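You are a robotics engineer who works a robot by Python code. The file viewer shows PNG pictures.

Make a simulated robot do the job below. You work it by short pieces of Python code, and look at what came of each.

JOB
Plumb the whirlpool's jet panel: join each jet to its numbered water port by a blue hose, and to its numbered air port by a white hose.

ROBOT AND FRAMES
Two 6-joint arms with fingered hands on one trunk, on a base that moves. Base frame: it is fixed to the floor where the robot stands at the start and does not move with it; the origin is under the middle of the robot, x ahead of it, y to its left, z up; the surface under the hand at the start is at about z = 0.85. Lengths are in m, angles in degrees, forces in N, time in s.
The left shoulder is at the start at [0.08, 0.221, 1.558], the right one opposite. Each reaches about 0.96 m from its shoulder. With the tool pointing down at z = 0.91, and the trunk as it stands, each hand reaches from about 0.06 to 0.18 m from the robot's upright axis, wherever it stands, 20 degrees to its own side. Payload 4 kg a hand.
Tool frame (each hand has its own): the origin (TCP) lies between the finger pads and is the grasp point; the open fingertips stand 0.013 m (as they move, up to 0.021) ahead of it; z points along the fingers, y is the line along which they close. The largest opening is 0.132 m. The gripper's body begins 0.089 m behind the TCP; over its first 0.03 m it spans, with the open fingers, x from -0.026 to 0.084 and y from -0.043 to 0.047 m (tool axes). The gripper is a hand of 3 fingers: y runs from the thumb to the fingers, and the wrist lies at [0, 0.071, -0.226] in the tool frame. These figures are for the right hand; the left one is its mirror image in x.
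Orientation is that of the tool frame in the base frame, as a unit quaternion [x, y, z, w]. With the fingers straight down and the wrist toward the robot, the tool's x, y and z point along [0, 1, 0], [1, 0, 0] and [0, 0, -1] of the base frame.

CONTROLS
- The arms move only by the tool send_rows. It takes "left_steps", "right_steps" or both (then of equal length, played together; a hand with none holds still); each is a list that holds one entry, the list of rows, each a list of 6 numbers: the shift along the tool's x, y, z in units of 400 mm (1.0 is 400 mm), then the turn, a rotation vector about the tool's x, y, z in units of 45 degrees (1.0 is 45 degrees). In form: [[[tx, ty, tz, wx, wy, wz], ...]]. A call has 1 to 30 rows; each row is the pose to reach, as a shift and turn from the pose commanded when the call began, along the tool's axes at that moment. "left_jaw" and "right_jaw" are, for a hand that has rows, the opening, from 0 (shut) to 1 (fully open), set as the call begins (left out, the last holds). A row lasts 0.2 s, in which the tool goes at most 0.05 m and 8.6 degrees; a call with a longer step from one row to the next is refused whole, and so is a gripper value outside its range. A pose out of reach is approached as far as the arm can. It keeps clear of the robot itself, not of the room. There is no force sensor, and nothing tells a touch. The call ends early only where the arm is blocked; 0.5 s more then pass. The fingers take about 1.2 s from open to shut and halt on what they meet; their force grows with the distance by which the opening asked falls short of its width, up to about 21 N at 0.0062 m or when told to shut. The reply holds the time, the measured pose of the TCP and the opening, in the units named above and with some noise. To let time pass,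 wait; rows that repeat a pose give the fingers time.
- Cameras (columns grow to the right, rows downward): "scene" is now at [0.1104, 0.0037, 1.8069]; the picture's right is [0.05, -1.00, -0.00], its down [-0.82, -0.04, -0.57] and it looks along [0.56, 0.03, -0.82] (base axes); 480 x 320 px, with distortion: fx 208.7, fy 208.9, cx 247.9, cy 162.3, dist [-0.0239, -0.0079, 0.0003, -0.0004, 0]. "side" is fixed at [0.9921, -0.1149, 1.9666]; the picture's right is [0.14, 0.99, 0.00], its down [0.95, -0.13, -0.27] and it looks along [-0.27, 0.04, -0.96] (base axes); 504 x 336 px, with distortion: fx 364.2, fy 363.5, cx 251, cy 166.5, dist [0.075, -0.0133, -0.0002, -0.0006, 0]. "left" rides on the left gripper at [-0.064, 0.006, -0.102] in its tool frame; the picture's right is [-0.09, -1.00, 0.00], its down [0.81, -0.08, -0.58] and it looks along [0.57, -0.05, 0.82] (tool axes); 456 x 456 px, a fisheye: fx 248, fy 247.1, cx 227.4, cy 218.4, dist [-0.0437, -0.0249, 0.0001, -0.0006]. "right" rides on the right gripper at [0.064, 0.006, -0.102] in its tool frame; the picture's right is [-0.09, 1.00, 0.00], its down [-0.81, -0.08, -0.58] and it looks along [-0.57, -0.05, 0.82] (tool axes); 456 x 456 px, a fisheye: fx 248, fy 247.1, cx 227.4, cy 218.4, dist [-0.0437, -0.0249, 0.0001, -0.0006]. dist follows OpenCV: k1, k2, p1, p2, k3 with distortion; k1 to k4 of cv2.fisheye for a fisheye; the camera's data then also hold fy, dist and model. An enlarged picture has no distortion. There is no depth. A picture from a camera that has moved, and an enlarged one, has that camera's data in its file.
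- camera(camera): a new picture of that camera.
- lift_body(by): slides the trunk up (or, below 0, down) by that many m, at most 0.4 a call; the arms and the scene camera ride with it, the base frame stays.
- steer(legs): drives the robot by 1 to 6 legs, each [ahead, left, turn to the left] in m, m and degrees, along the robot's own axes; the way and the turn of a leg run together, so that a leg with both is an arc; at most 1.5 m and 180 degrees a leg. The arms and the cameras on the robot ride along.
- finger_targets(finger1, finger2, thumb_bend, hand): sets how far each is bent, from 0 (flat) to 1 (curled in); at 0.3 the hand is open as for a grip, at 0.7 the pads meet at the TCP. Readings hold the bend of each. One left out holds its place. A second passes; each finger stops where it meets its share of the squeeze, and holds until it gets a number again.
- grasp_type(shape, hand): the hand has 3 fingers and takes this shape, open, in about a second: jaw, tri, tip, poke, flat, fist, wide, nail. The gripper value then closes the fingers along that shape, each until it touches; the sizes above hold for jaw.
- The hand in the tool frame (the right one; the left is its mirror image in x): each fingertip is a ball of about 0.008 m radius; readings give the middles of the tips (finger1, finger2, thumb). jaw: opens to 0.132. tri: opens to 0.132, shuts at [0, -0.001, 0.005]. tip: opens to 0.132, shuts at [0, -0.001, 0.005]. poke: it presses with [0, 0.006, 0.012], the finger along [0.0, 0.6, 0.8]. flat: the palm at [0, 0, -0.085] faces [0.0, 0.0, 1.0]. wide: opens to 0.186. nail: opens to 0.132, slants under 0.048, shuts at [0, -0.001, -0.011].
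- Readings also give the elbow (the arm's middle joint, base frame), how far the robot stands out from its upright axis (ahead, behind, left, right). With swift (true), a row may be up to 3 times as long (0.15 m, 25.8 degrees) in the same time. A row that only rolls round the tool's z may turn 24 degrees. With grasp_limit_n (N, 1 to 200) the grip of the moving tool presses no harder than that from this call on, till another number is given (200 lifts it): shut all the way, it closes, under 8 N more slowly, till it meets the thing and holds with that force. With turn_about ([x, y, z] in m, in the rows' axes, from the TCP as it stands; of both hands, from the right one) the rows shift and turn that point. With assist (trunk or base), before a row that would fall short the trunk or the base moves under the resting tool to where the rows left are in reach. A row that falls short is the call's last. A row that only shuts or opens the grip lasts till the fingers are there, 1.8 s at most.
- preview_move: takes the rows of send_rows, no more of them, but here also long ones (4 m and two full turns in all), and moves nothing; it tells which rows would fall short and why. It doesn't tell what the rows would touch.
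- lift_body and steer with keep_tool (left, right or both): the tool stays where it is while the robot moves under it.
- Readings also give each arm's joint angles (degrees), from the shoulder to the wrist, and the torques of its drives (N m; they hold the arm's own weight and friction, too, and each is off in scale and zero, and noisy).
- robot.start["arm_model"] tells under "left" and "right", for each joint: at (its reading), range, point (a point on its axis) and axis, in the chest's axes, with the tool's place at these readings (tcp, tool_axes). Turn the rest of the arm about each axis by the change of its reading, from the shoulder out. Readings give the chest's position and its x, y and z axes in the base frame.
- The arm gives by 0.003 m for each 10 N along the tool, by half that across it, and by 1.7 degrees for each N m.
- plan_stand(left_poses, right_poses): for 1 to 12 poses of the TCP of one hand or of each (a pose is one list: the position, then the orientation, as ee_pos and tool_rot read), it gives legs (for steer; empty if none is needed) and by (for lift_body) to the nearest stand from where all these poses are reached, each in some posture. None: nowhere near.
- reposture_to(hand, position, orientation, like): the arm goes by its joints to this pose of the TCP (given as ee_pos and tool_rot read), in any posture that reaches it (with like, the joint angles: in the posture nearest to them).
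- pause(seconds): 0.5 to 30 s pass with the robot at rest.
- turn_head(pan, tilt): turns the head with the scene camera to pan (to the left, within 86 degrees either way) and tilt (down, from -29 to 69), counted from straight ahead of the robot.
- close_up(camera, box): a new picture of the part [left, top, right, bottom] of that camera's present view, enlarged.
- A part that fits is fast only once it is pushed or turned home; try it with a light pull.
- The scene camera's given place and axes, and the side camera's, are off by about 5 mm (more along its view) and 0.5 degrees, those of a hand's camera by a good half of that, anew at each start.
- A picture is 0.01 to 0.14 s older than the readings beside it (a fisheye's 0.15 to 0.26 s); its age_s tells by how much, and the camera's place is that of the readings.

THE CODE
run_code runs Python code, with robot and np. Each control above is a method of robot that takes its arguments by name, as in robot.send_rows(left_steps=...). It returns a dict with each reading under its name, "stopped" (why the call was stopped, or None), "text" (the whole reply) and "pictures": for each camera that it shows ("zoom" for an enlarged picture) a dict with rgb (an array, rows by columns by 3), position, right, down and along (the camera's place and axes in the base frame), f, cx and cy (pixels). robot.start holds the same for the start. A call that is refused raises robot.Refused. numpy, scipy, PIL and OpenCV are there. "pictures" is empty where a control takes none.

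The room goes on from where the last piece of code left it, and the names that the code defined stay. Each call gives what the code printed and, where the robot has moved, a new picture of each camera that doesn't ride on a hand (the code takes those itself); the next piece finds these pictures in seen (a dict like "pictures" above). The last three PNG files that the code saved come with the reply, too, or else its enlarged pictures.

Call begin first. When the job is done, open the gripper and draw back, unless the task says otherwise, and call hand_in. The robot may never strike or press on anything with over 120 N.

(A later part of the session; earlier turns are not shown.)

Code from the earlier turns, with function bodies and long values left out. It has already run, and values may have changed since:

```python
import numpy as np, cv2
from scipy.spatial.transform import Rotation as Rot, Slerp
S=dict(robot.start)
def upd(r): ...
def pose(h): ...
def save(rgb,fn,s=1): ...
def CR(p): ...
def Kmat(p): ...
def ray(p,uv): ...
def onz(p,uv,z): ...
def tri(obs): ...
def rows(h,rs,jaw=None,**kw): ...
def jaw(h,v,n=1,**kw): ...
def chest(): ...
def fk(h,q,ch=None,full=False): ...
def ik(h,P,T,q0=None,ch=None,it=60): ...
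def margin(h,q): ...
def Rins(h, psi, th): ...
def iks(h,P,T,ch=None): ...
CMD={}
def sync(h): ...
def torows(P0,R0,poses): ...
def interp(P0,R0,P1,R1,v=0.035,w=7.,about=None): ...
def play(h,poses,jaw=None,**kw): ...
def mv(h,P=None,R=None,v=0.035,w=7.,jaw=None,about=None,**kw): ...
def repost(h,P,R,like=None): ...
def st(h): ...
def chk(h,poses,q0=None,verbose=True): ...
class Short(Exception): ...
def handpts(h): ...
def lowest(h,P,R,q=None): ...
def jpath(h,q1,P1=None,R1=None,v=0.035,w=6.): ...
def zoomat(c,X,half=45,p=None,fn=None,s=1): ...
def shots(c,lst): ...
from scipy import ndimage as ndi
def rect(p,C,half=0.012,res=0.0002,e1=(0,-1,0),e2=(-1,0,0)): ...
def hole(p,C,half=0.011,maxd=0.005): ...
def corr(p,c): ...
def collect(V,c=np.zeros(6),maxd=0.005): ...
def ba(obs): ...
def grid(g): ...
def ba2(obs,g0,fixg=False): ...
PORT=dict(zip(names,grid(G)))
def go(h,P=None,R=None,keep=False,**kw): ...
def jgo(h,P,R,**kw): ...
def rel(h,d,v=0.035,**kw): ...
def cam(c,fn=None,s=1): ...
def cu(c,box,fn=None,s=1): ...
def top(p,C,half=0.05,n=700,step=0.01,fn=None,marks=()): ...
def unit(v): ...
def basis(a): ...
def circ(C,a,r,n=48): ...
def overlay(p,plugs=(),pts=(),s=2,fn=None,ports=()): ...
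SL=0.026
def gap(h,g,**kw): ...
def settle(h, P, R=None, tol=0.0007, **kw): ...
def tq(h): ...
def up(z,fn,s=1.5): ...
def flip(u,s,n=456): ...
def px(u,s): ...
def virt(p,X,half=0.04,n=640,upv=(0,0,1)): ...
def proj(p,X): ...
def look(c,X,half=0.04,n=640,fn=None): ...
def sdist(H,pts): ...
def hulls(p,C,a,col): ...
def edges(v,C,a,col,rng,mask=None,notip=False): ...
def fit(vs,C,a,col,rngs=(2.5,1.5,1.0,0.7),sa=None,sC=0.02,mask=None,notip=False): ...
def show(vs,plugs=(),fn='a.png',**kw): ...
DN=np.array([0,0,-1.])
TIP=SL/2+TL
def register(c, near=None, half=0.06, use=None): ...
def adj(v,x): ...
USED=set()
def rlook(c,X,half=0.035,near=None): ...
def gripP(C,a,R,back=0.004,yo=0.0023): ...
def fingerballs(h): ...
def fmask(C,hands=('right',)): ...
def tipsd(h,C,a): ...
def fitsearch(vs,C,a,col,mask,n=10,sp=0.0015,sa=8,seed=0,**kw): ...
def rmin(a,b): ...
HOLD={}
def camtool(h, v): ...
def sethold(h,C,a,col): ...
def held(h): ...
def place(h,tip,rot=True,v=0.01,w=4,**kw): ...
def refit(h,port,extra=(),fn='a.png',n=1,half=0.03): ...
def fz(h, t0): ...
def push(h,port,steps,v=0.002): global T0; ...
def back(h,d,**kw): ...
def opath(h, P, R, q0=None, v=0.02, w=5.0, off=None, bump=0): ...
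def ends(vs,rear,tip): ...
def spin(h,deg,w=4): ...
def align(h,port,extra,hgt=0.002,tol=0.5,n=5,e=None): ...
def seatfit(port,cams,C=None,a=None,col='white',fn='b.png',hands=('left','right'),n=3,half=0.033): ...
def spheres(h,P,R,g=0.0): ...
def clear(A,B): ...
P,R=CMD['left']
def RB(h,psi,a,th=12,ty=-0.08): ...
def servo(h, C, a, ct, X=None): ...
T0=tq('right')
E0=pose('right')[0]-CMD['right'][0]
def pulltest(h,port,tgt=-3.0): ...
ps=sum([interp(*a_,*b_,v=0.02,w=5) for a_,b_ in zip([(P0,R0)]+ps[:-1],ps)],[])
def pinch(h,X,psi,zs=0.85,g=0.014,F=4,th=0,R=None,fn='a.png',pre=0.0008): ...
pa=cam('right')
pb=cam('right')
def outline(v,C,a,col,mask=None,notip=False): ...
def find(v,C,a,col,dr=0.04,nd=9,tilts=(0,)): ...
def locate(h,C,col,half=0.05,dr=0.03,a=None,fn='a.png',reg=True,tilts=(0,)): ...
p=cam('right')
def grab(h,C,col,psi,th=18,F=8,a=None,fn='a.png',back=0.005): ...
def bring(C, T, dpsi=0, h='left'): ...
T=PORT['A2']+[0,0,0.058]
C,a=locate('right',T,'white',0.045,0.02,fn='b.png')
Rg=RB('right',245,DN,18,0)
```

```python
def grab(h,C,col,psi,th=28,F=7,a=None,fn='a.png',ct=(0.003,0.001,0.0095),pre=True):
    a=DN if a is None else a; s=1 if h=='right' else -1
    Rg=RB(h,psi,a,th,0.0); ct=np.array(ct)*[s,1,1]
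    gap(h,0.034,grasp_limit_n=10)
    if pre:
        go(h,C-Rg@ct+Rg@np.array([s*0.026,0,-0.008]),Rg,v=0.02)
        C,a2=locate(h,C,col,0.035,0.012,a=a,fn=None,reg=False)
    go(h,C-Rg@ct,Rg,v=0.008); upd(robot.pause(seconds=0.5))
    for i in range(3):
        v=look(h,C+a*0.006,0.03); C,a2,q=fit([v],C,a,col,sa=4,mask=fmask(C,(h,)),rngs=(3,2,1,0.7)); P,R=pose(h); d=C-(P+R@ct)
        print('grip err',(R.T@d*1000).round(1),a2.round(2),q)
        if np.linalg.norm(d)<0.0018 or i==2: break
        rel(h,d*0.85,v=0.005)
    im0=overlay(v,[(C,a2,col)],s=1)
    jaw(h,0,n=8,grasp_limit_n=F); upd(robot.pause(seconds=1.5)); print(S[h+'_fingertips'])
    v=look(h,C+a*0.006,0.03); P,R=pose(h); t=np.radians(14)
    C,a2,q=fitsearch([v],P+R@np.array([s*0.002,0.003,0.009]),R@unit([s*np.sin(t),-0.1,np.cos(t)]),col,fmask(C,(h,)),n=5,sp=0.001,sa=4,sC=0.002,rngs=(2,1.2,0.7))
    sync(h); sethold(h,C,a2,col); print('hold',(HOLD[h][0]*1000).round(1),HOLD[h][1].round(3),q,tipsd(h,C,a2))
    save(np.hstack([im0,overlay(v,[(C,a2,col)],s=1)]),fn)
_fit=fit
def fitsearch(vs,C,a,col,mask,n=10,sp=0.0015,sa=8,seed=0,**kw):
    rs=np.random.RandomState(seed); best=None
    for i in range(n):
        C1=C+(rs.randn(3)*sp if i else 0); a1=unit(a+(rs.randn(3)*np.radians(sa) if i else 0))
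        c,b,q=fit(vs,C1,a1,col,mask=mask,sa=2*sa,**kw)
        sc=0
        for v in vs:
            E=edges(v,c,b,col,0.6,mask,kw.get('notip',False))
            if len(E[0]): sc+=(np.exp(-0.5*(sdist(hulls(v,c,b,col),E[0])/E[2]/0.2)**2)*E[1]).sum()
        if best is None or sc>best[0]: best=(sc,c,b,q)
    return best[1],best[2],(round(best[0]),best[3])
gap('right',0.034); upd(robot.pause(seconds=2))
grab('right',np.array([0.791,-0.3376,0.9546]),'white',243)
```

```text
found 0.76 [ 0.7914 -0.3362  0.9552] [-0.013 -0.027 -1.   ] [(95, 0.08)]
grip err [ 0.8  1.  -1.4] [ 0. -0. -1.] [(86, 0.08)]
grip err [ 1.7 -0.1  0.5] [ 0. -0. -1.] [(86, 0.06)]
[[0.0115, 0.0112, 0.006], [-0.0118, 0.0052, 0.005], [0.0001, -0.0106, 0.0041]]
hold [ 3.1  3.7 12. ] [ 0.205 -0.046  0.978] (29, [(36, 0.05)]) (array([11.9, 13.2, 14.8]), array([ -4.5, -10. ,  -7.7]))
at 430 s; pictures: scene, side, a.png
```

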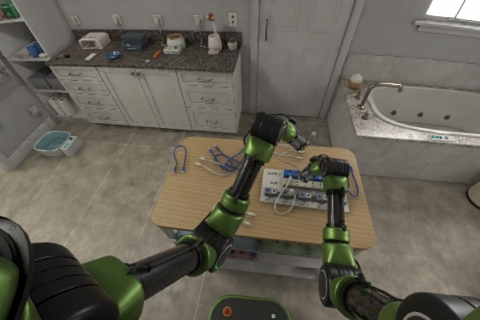

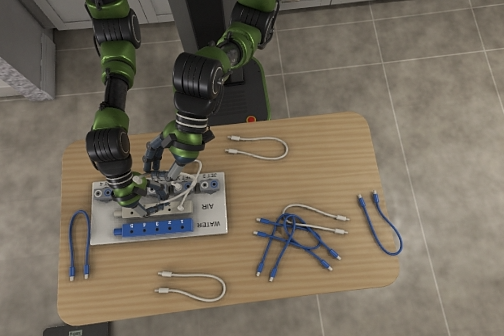

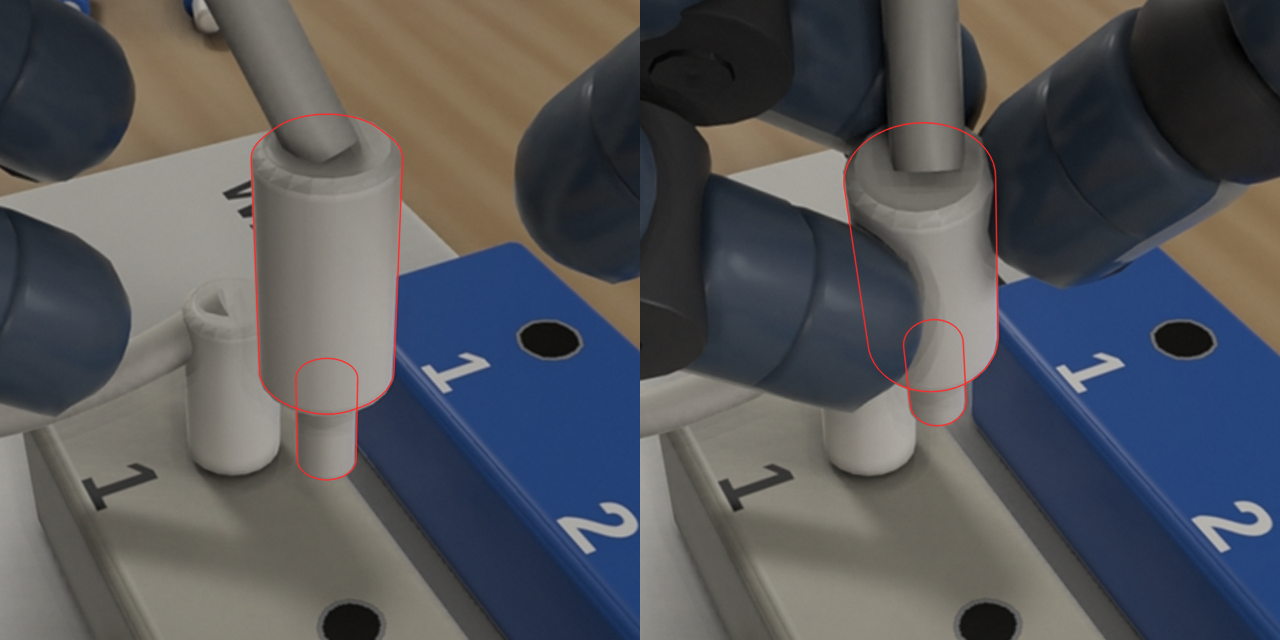

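```python
go('left',PORT['A2']+[0.0,0.125,0.245],Rins('left',115,22),v=0.015); st('left')
place('right',PORT['A2']+[0,0,0.012]); st('right')
e=refit('right','A2',(),fn=None)
place('right',PORT['A2']+[0,0,0.005],v=0.005)
e=refit('right','A2',('left',))
```

```text
left P [ 0.798  -0.208   1.1398] err [-0.085  -0.532  -0.2869] rot [-0.2 -0.4  0.1] q [-25.7, 32.3, 0.0, 94.9, -18.5, -85.4, -126.8] gap 0.0
right P [ 0.8022 -0.3333  0.9446] err [0.0218 0.6349 0.3201] rot [-0.2  0.   0.1] q [-3.1, 20.1, 0.0, 82.9, -11.1, -65.5, -143.9] gap 0.0003
tip-port [ 0.2  1.  11.9] a [-0.005  0.01  -1.   ] [(35, 0.02)] hold [ 2.3  3.8 12.2] [ 0.199 -0.037  0.979] (array([-0.8,  0.5,  0. ]), 9)
tip-port [-1.3 -1.6  5.4] a [-0.024 -0.034 -0.999] [(36, 0.02), (15, 0.08)] hold [ 3.2  4.1 11.6] [ 0.24  -0.032  0.97 ] (array([-0.4, -0.3,  1.1]), 9)
at 436 s; pictures: scene, side, a.png
```

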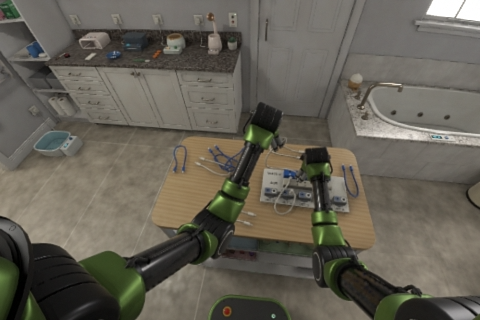

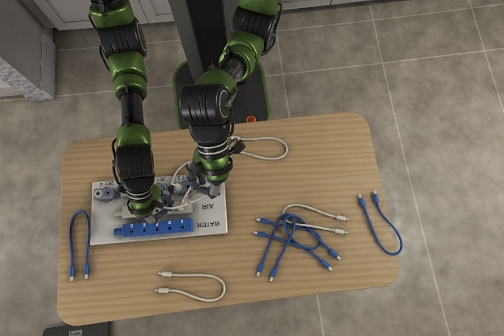

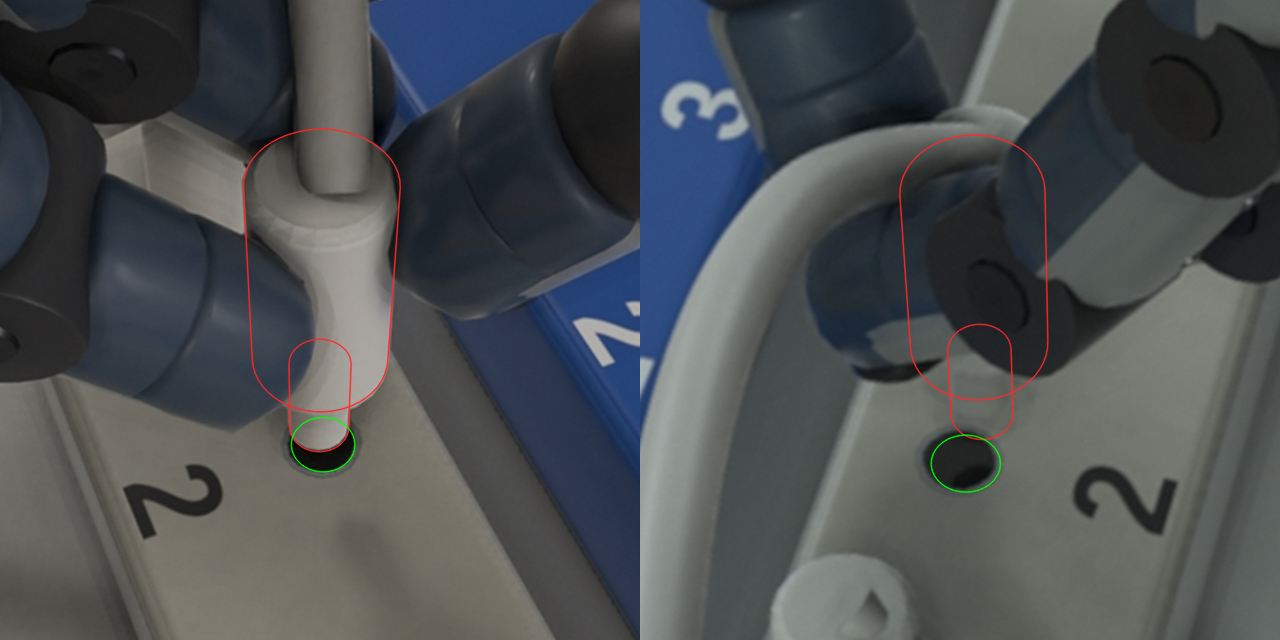

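```python
def seat(h,port,Fmax=15,dmax=24):
    global T0,E0
    T0=tq(h); E0=pose(h)[0]-CMD[h][0]; log=[]
    while True:
        C,a,col=held(h); d=(PORT[port][2]-(C+a*TIP)[2])*1000
        if d>dmax: break
        rel(h,[0,0,-(0.002 if d<13 else 0.0015)],v=0.002); d+=2 if d<13 else 1.5
        F=fz(h,T0); log.append((round(d),float(F[2])))
        if d<5.5 and F[2]>5.5: print('MISSED?',log); return False
        if d>18.5 and F[2]>Fmax: break
    print('push',log,F); return True
def seated(port,col,cams,fn='a.png',half=0.028):
    X=PORT[port]+[0,0,0.01]; show([rlook(c,X,half) for c in cams],[(PORT[port]+[0,0,SL/2],DN,col)],fn)
ok=align('right','A2',('left',),hgt=0.002,tol=0.6,e=e); print(ok)
if ok and seat('right','A2'): seated('A2','white',('right','left'),'b.png')
```

```text
tip-port [ 0.4  0.8 -0.1] a [-0.003  0.014 -1.   ] [(34, 0.07), (18, 0.1)] hold [ 4.1  3.9 13.6] [ 0.189 -0.028  0.982] (array([-0.9, -1.3,  1.5]), 8)
tip-port [-0.1 -1.   3.7] a [-0.01   0.002 -1.   ] [(34, 0.0), (13, 0.1)] hold [ 4.3  3.6 11.8] [ 0.202 -0.027  0.979] (array([-0.9, -1.2, -1.2]), 8)
tip-port [ 0.  -0.6  3.6] a [-0.009  0.011 -1.   ] [(31, 0.02), (10, 0.23)] hold [ 4.7  3.3 10.2] [ 0.194 -0.024  0.981] (array([-0.7, -0.3,  0.6]), 8)
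tip-port [-0.2  0.2  2.5] a [-0.008  0.003 -1.   ] [(31, 0.01), (14, 0.11)] hold [4.4 3.6 9.8] [ 0.2   -0.029  0.979] (array([-0.2,  0.3,  0.5]), 8)
True
push [(0, 0.6), (2, 0.5), (4, 2.5), (6, 3.4), (8, 5.0), (10, 6.8), (12, 8.5), (14, 11.1), (15, 10.7), (17, 11.9), (18, 11.8), (20, 12.7), (21, 8.4), (23, 9.4), (24, 10.4)] [-1.9 -1.9 10.4]
at 447 s; pictures: scene, side, a.png, b.png
```

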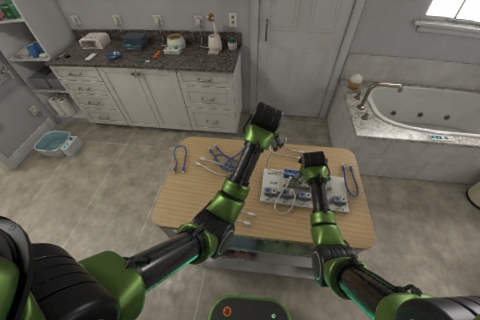

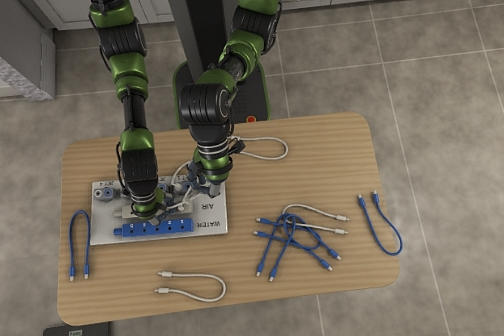

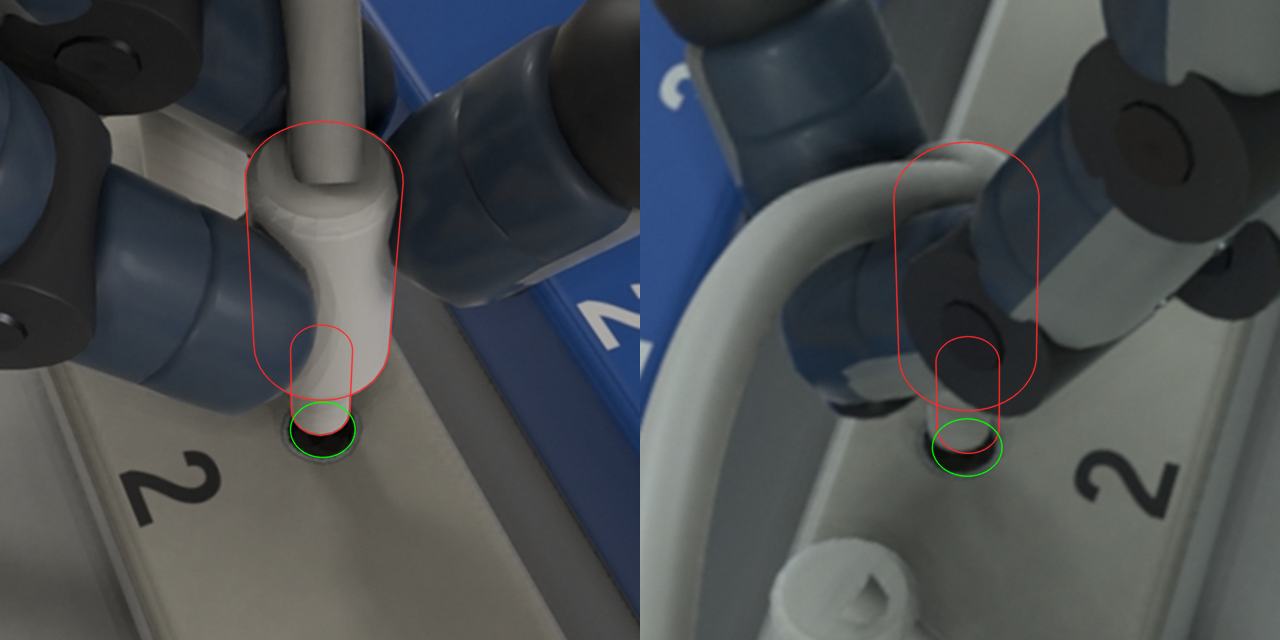

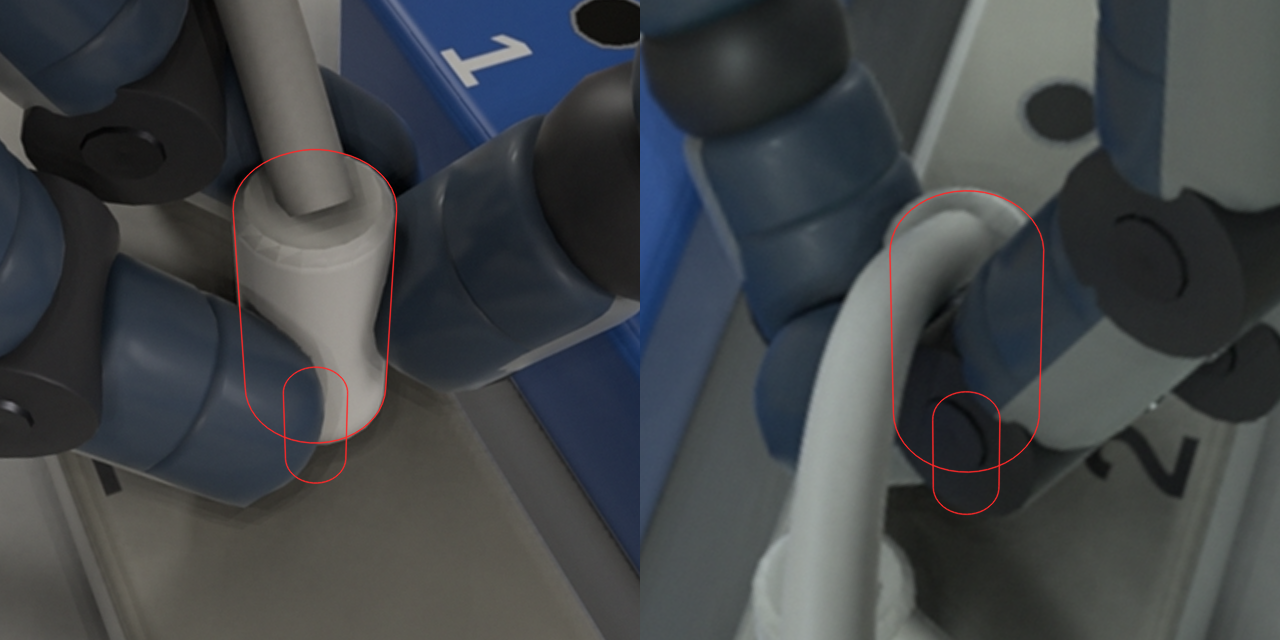

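```python
def finish(h,port,col,cams=None,fn='a.png'):
    pulltest(h,port); v1=rlook(h,PORT[port]+[0,0,0.01],0.028)
    rel(h,[0,0,-0.0015]); gap(h,0.026,grasp_limit_n=10); USED.add(port)
    back(h,[0.012,0,-0.022],v=0.006)
    X=PORT[port]+[0,0,0.014]; v2=rlook(h,X,0.028); C=PORT[port]+[0,0,SL/2]
    C2,a2,q=fit([v2],C,DN,col,mask=fmask(C,(h,)),notip=True,sa=2,sC=0.001,rngs=(1.5,1,0.7))
    r_=unit(C2-v2['position']); t=((C-C2)[:2]@r_[:2])/(r_[:2]@r_[:2]); print('proud by %.1f mm'%((C2+t*r_-C)[2]*1000),q)
    show([v1,v2],[(C,DN,col)],fn)
finish('right','A2','white')
back('right',[0.05,0,-0.04],v=0.02)
go('right',[0.63,-0.52,1.0],Rins('right',243,30))
L0=pose('left'); ps=interp(*L0,np.array([0.68,-0.29,1.06]),Rins('left',110,25),v=0.015); chk('left',ps)
go('left',[0.68,-0.29,1.06],Rins('left',110,25),v=0.015)
go('left',[0.61,-0.36,0.975],Rins('left',85,25),v=0.012); upd(robot.pause(seconds=2)); st('left')
p=cam('right'); save(p['rgb'][::-1,::-1].copy(),'b.png',1.7)
P,R=pose('left'); C=P+R@np.array([0.045,-0.008,0.012])+DN*0.013
C,a=locate('right',C,'white',0.05,0.025,fn='c.png',reg=False); print(R.T@(C-DN*0.013-P))
```

```text
pull [np.float64(5.1), np.float64(2.6), np.float64(-0.8), np.float64(-1.8), np.float64(-3.5)]
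proud by 0.3 mm [(65, 0.01)]
Traceback (most recent call last):
  File "code85", line 11, in <module>
    go('right',[0.63,-0.52,1.0],Rins('right',243,30))
    ~~^^^^^^^^^^^^^^^^^^^^^^^^^^^^^^^^^^^^^^^^^^^^^^^
  File "code17", line 5, in go
    return _go(h,P,R,**kw)
  File "code10", line 7, in go
    if not ok: raise Short('model says unreachable %s'%q.round())
               ^^^^^^^^^^^^^^^^^^^^^^^^^^^^^^^^^^^^^^^^^^^^^^^^^^
Short: model says unreachable [  36.    0.    0.  113.   29.  -74. -172.]
at 455 s; pictures: scene, side, a.png
```

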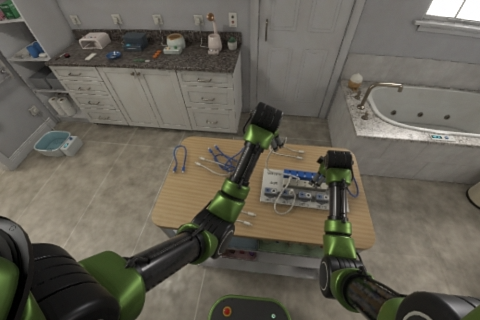

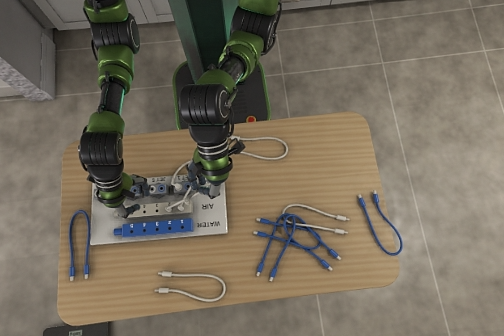

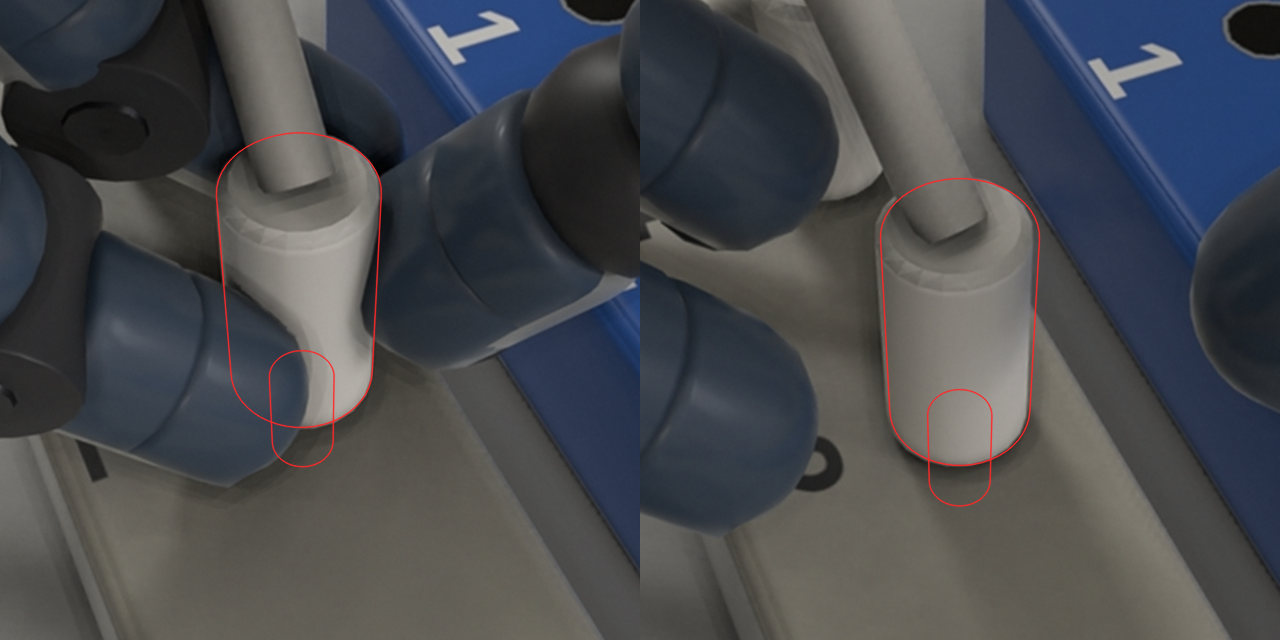

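```python
r=upd(robot.steer(legs=[[0,-0.13,0]],keep_tool='both')); print(r['stopped'],S['robot x, y, heading'],S['chest position']); st('left'); st('right')
print(register('right','A4'))
go('right',[0.63,-0.51,1.0],Rins('right',240,30)); st('right')
go('left',[0.68,-0.29,1.06],Rins('left',110,25),v=0.015)
go('left',[0.61,-0.36,0.975],Rins('left',95,25),v=0.012); upd(robot.pause(seconds=2)); st('left')
p=cam('right'); save(p['rgb'][::-1,::-1].copy(),'b.png',1.7)
P,R=pose('left'); C=P+R@np.array([0.045,-0.008,0.012])+DN*0.013
C,a=locate('right',C,'white',0.05,0.025,fn='c.png',reg=False); print(R.T@(C-DN*0.013-P))
```

```text
None [0.1365, -0.287, 0.2] [0.1424, -0.2867, 1.4702]
left P [ 0.7979 -0.2121  1.1395] err [-0.185  -4.632  -0.5869] rot [-0.1 -0.5  0.1] q [-11.8, 26.9, 0.0, 104.4, -8.9, -86.8, -138.2] gap 0.0
right P [ 0.7683 -0.4012  0.9623] err [-0.2 -4.4 -0.2] rot [-0.2  0.1 -0.2] q [-11.4, 16.8, 0.0, 90.7, -16.6, -72.0, -136.3] gap 0.0264
(array([ 0.0004, -0.0004, -0.0004,  0.0009,  0.0001,  0.0021]), ['A3', 'A4', 'A5', 'J2a', 'J2w', 'J5a', 'W1', 'W2', 'W4', 'W5'])
right P [ 0.632  -0.5139  1.0009] err [ 2.  -3.9  0.9] rot [ 0.2 -0.1 -0.2] q [13.3, -9.9, 0.0, 123.8, 11.5, -66.5, -152.0] gap 0.0264
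left P [ 0.6102 -0.3608  0.9753] err [ 0.2 -0.8  0.3] rot [-0.2  0.2 -0.2] q [-33.1, 0.4, 0.0, 110.5, -8.6, -65.7, -132.5] gap 0.0
found 0.35 [ 0.6654 -0.4172  0.9278] [ 0.123 -0.015 -0.992] [(41, 0.17)]
[ 0.0405 -0.0504  0.0569]
at 469 s; pictures: scene, side, b.png, c.png
```

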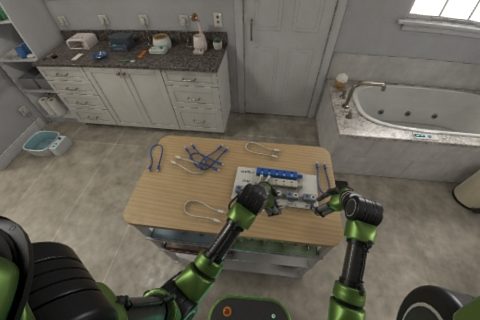

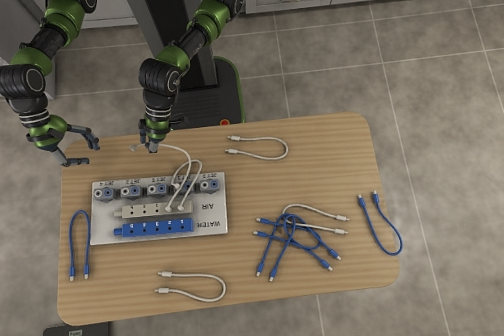

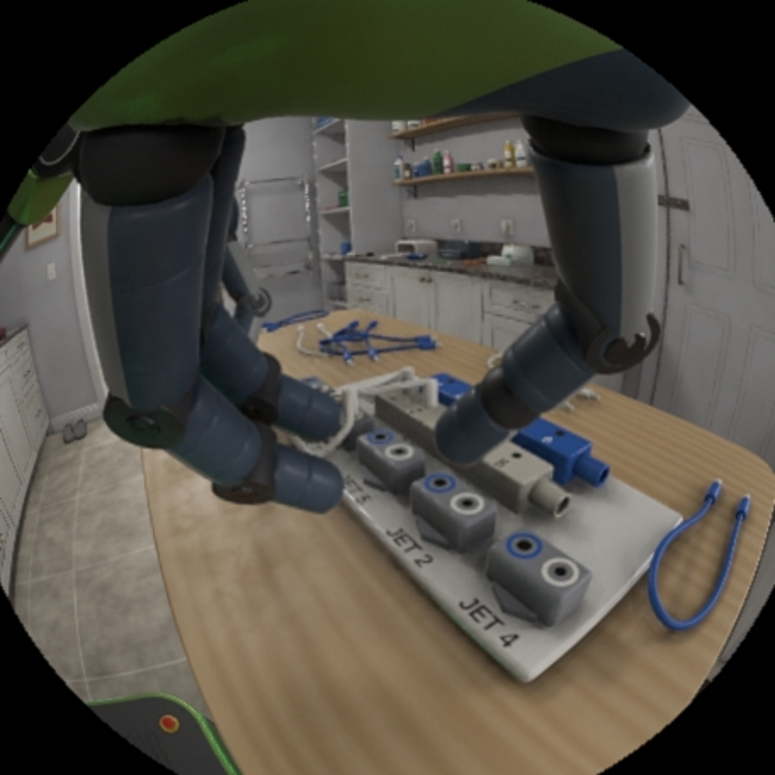

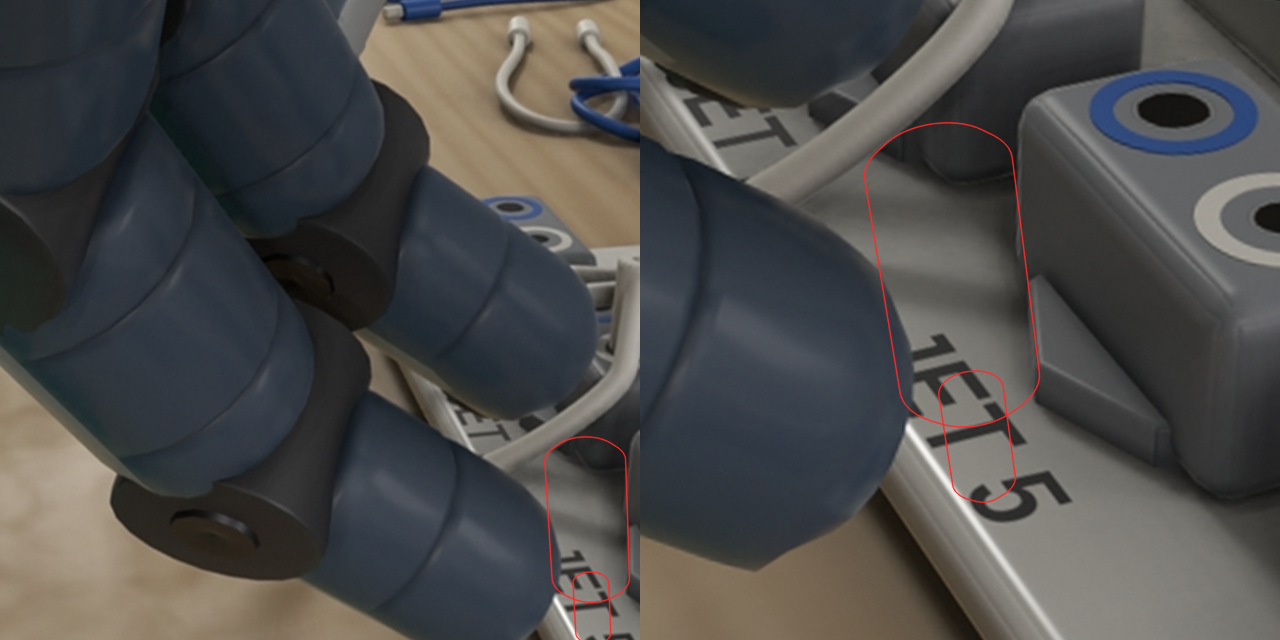

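```python
def observe(h,C,psi,th=28,d=0.065,g=0.07):
    R=Rins(h,psi,th); s=1 if h=='right' else -1; gap(h,g,grasp_limit_n=10)
    go(h,C-R@(np.array([0,0,0.009])+d*np.array([-s*0.62,-0.04,0.78])),R,v=0.025)
P,R=pose('left'); C=P+R@np.array([0.045,-0.008,0.012])+DN*0.013
observe('right',C,250); st('right')
C,a=locate('right',C,'white',0.05,0.025,fn='c.png',reg=False); print(R.T@(C-DN*0.013-P))
L=spheres('left',*pose('left'),0.0)
for th in (13,28,35): print(th,[(psi,round(clear(L,spheres('right',C-Rins('right',psi,th)@[0.003,0.001,0.0095],Rins('right',psi,th),0.034))*1000)) for psi in range(220,290,10)])
```

```text
right P [ 0.5924 -0.464   1.003 ] err [-5.4782  0.6735 -1.3354] rot [-0.2  0.  -0.1] q [6.4, -14.0, 0.0, 128.2, 12.0, -68.2, -155.8] gap 0.0695
found 0.71 [ 0.6221 -0.4023  0.9782] [-0.005  0.    -1.   ] [(95, 0.01)]
[ 0.0451 -0.0083  0.0036]
13 [(220, -10), (230, -5), (240, -7), (250, -7), (260, -3), (270, 0), (280, 4)]
28 [(220, -10), (230, -4), (240, -5), (250, -3), (260, 1), (270, 4), (280, 7)]
35 [(220, -9), (230, -5), (240, -4), (250, -1), (260, 2), (270, 5), (280, 9)]
at 471 s; pictures: scene, side, c.png
```

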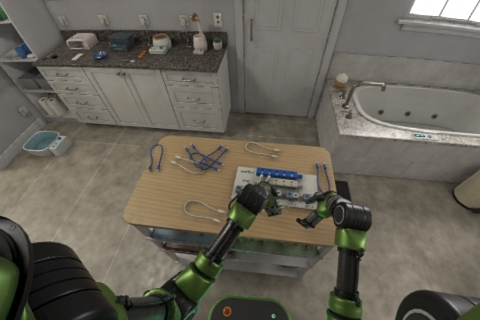

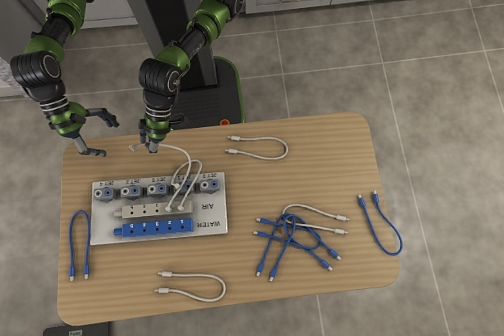

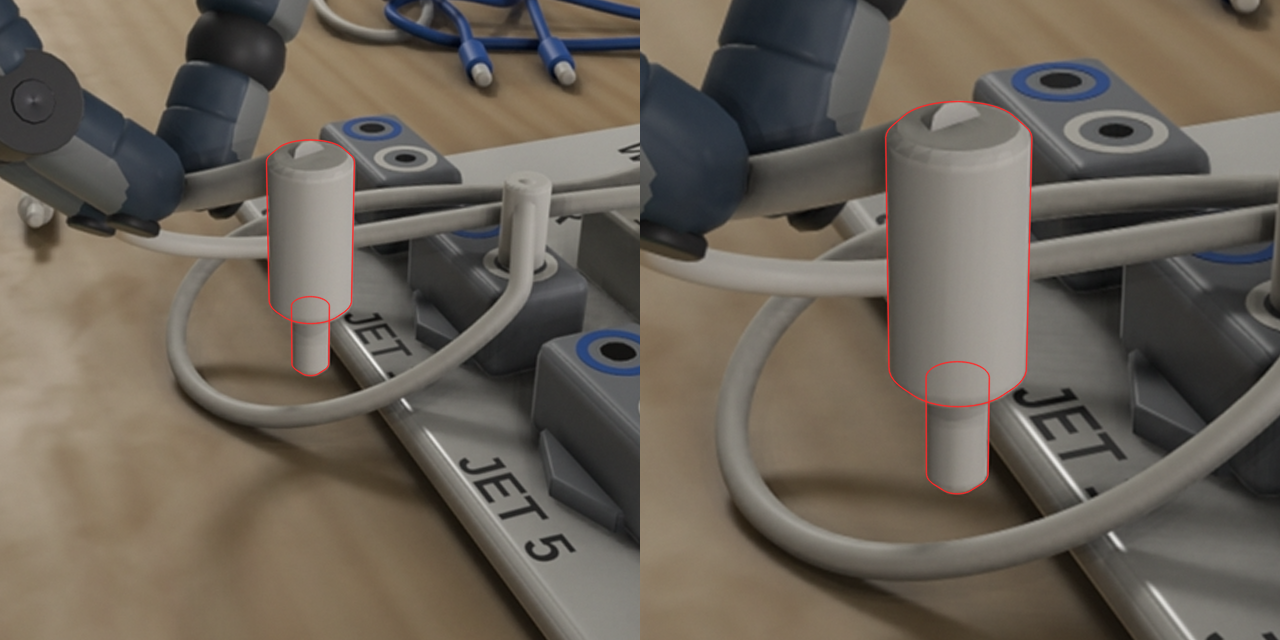

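```python
go('right',[0.60,-0.58,1.04],Rins('right',235,30))
go('left',[0.64,-0.37,1.05],Rins('left',85,25),v=0.015)
go('left',[0.64,-0.44,1.04],Rins('left',70,30),v=0.012)
go('left',[0.635,-0.44,0.965],Rins('left',66,30),v=0.012); upd(robot.pause(seconds=2)); st('left')
P,R=pose('left'); C=P+R@np.array([0.045,-0.008,0.004])+DN*0.013
L=spheres('left',*pose('left'),0.0)
for th in (13,28): print(th,[(psi,round(clear(L,spheres('right',C-Rins('right',psi,th)@[0.003,0.001,0.0095],Rins('right',psi,th),0.034))*1000),int(ik('right',C,Rins('right',psi,th))[0][6])) for psi in range(230,280,10)])
look('side',[0.72,-0.38,0.92],0.16,800,'a.png');
```

```text
left P [ 0.6349 -0.4399  0.9646] err [-0.1  0.1 -0.4] rot [0.2 0.2 0.2] q [-31.4, 13.4, 0.0, 90.7, 19.9, -59.7, -164.3] gap 0.0
13 [(230, -3, -131), (240, 0, -142), (250, 3, -154), (260, 7, -166), (270, 12, -172)]
28 [(230, 1, -130), (240, 3, -145), (250, 7, -159), (260, 11, -171), (270, 15, -172)]
at 480 s; pictures: scene, side, a.png
```

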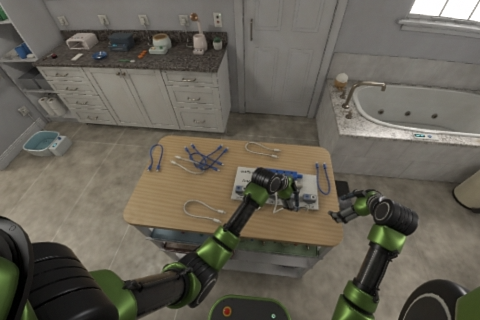

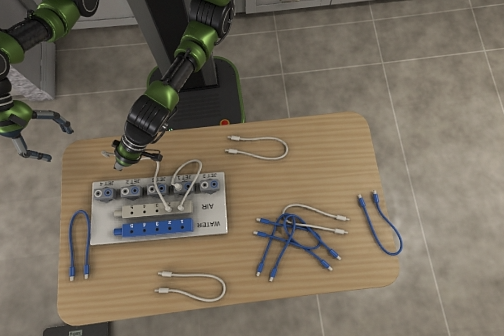

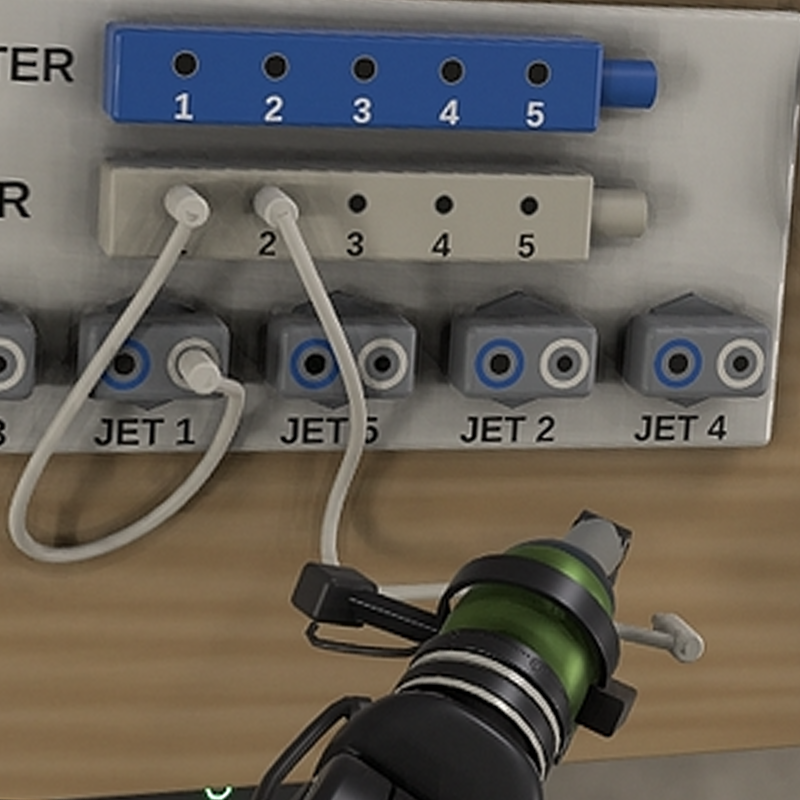

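```python
observe('right',C,247); st('right')
C,a=locate('right',C,'white',0.04,0.02,fn='c.png',reg=False)
Rg=Rins('right',251,28); print(clear(spheres('left',*pose('left')),spheres('right',C-Rg@[0.003,0.001,0.0095],Rg,0.034)))
grab('right',C,'white',251); st('right')
```

```text
right P [ 0.5983 -0.5405  1.0061] err [-0.1922 -2.2762  1.798 ] rot [ 0.1  0.3 -0.3] q [20.4, -11.1, 0.0, 126.5, 20.0, -72.3, -165.3] gap 0.0695
found 0.75 [ 0.6255 -0.4811  0.9672] [ 0.001 -0.    -1.   ] [(94, 0.01)]
0.006493141509050782
found 0.73 [ 0.6273 -0.4825  0.9676] [ 0.004  0.008 -1.   ] [(97, 0.01)]
grip err [-0.7  0.9 -0.9] [ 0.  0. -1.] [(91, 0.02)]
[[0.0119, 0.0045, 0.0041], [-0.0118, 0.0088, 0.0064], [0.0001, -0.0147, 0.0037]]
hold [0.1 2.3 7.7] [0.209 0.037 0.977] (20, [(24, 0.08)]) (array([12.5, 13.2, 16.9]), array([-1. , -3.6, -4.6]))
right P [ 0.6267 -0.4845  0.9768] err [0. 0. 0.] rot [0. 0. 0.] q [9.9, -9.5, 0.0, 119.9, 16.3, -65.4, -161.6] gap 0.0038
at 492 s; pictures: scene, side, c.png, a.png
```

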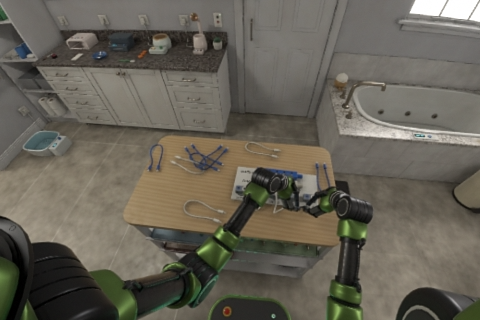

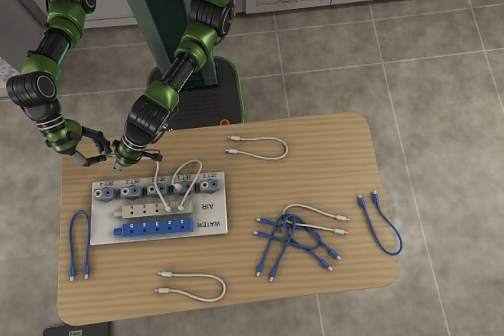

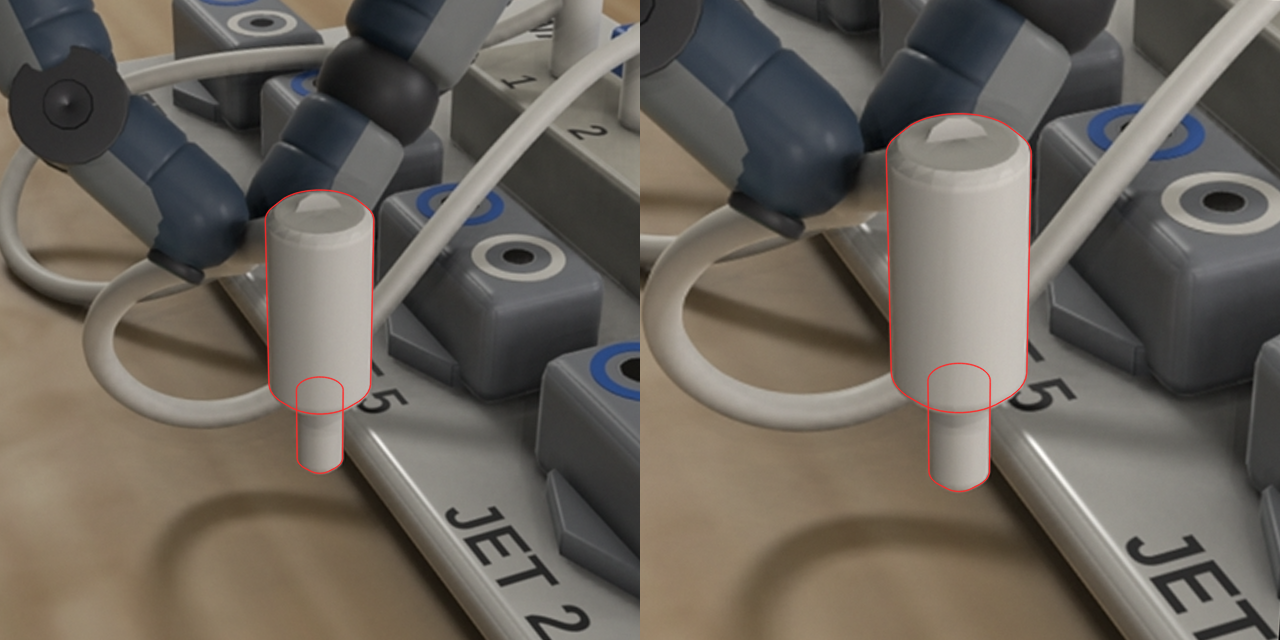

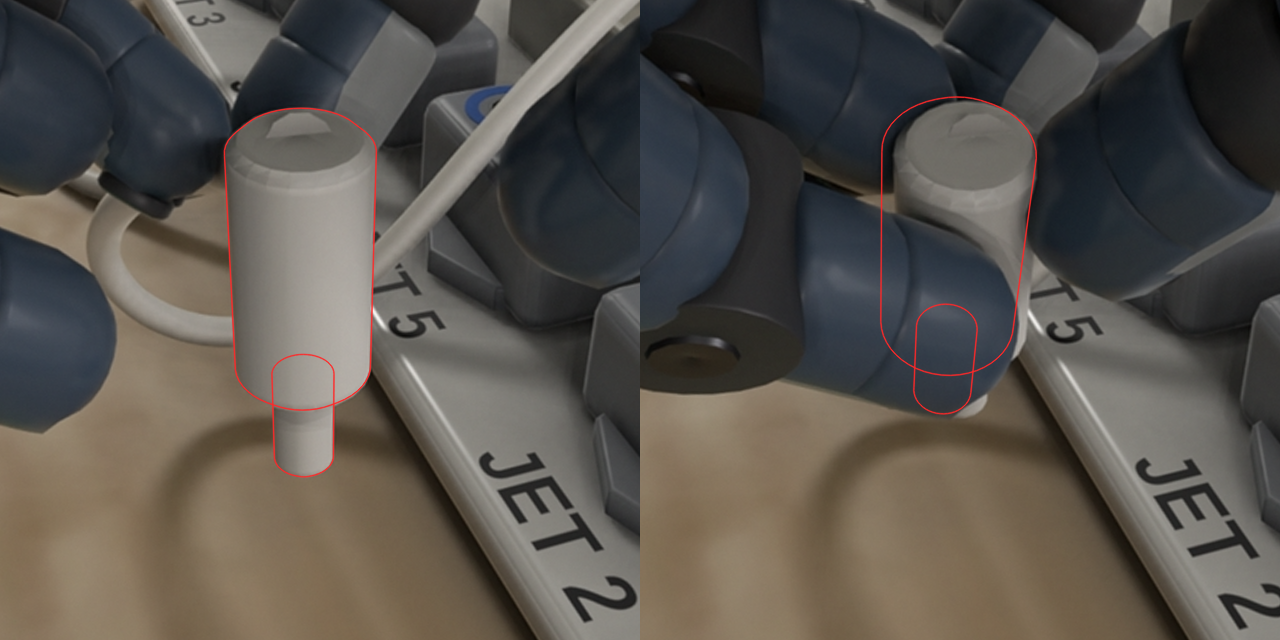

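```python
C,a,_=held('right'); vs=[look('right',C,0.03),look('left',C,0.03),look('side',C,0.03)]
show(vs,[],'a.png')
```

```text
at 492 s; pictures: a.png
```

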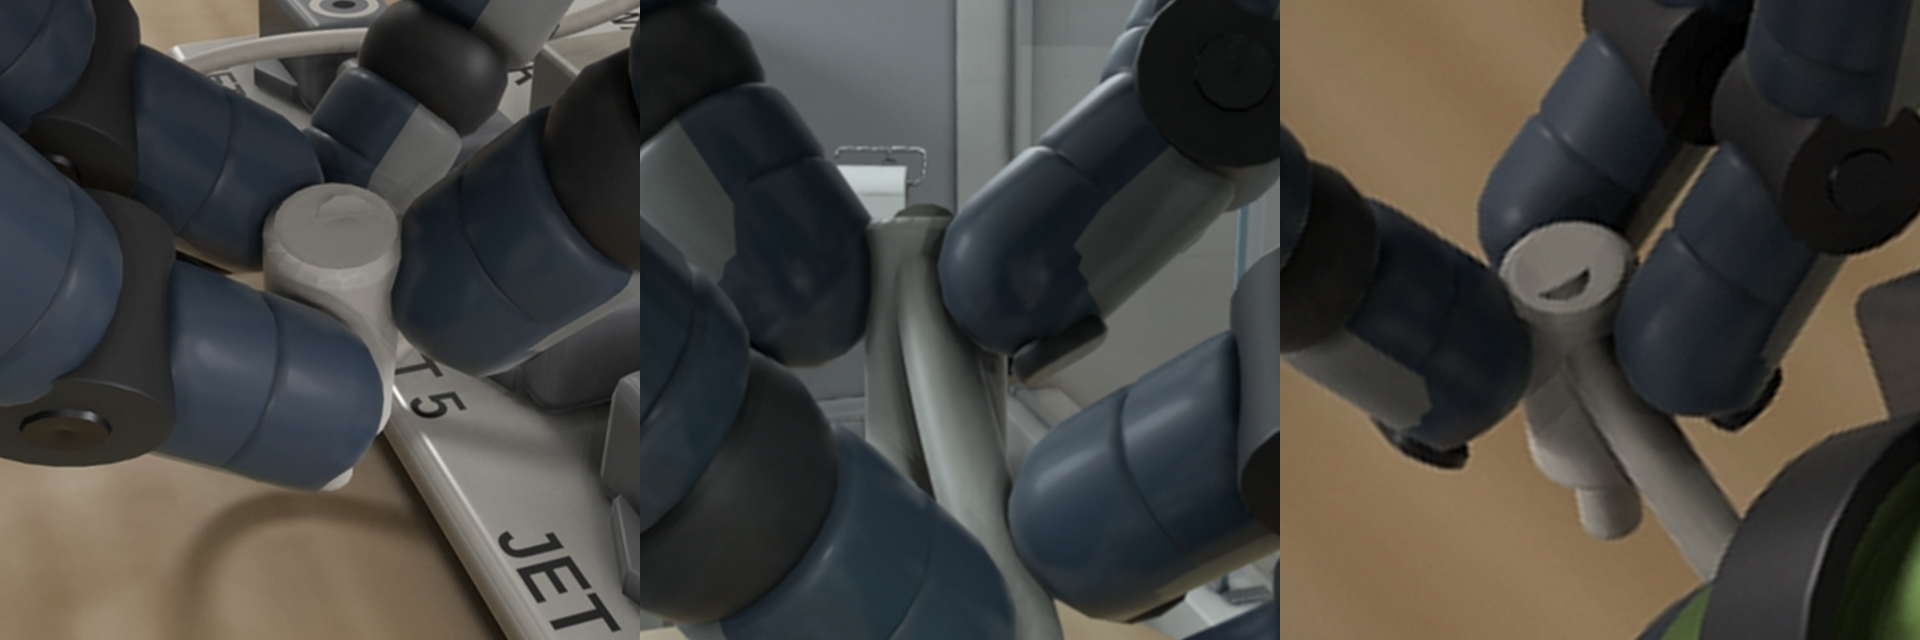

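```python
gap('left',0.022,grasp_limit_n=10); back('left',[0.02,0,-0.03],v=0.01); gap('left',0.08)
print(S['right_fingertips'])
go('left',[0.635,-0.40,0.975],Rins('left',85,35)); st('left')
C,a,_=held('right'); vs=[look('right',C,0.03),look('left',C,0.03),look('side',C,0.03)]
P,R=pose('right')
C,a,q=fitsearch(vs,P+R@[0,-0.001,0.012],R@unit([0.15,-0.1,1]),'white',fmask(C),n=6,sp=0.0015,sa=5,sC=0.004)
print(R.T@(C-P),R.T@a,q,tipsd('right',C,a)); show(vs,[(C,a,'white')],'a.png')
```

```text
[[0.0116, 0.0025, 0.0038], [-0.0123, 0.0074, 0.0055], [0.0003, -0.0132, 0.0035]]
left P [ 0.6354 -0.3974  0.9791] err [0.4 2.6 4.1] rot [-0.1  0.   0.2] q [-28.9, 4.7, 0.0, 102.4, 9.7, -56.7, -144.4] gap 0.0802
[-0.0003 -0.0001  0.0109] [ 0.2048 -0.0226  0.9785] (62, [(9, 0.22), (54, 0.17), (36, 0.09)]) (array([13.4, 12.9, 13.4]), array([-4.6, -7.9, -6.9]))
at 497 s; pictures: scene, side, a.png
```

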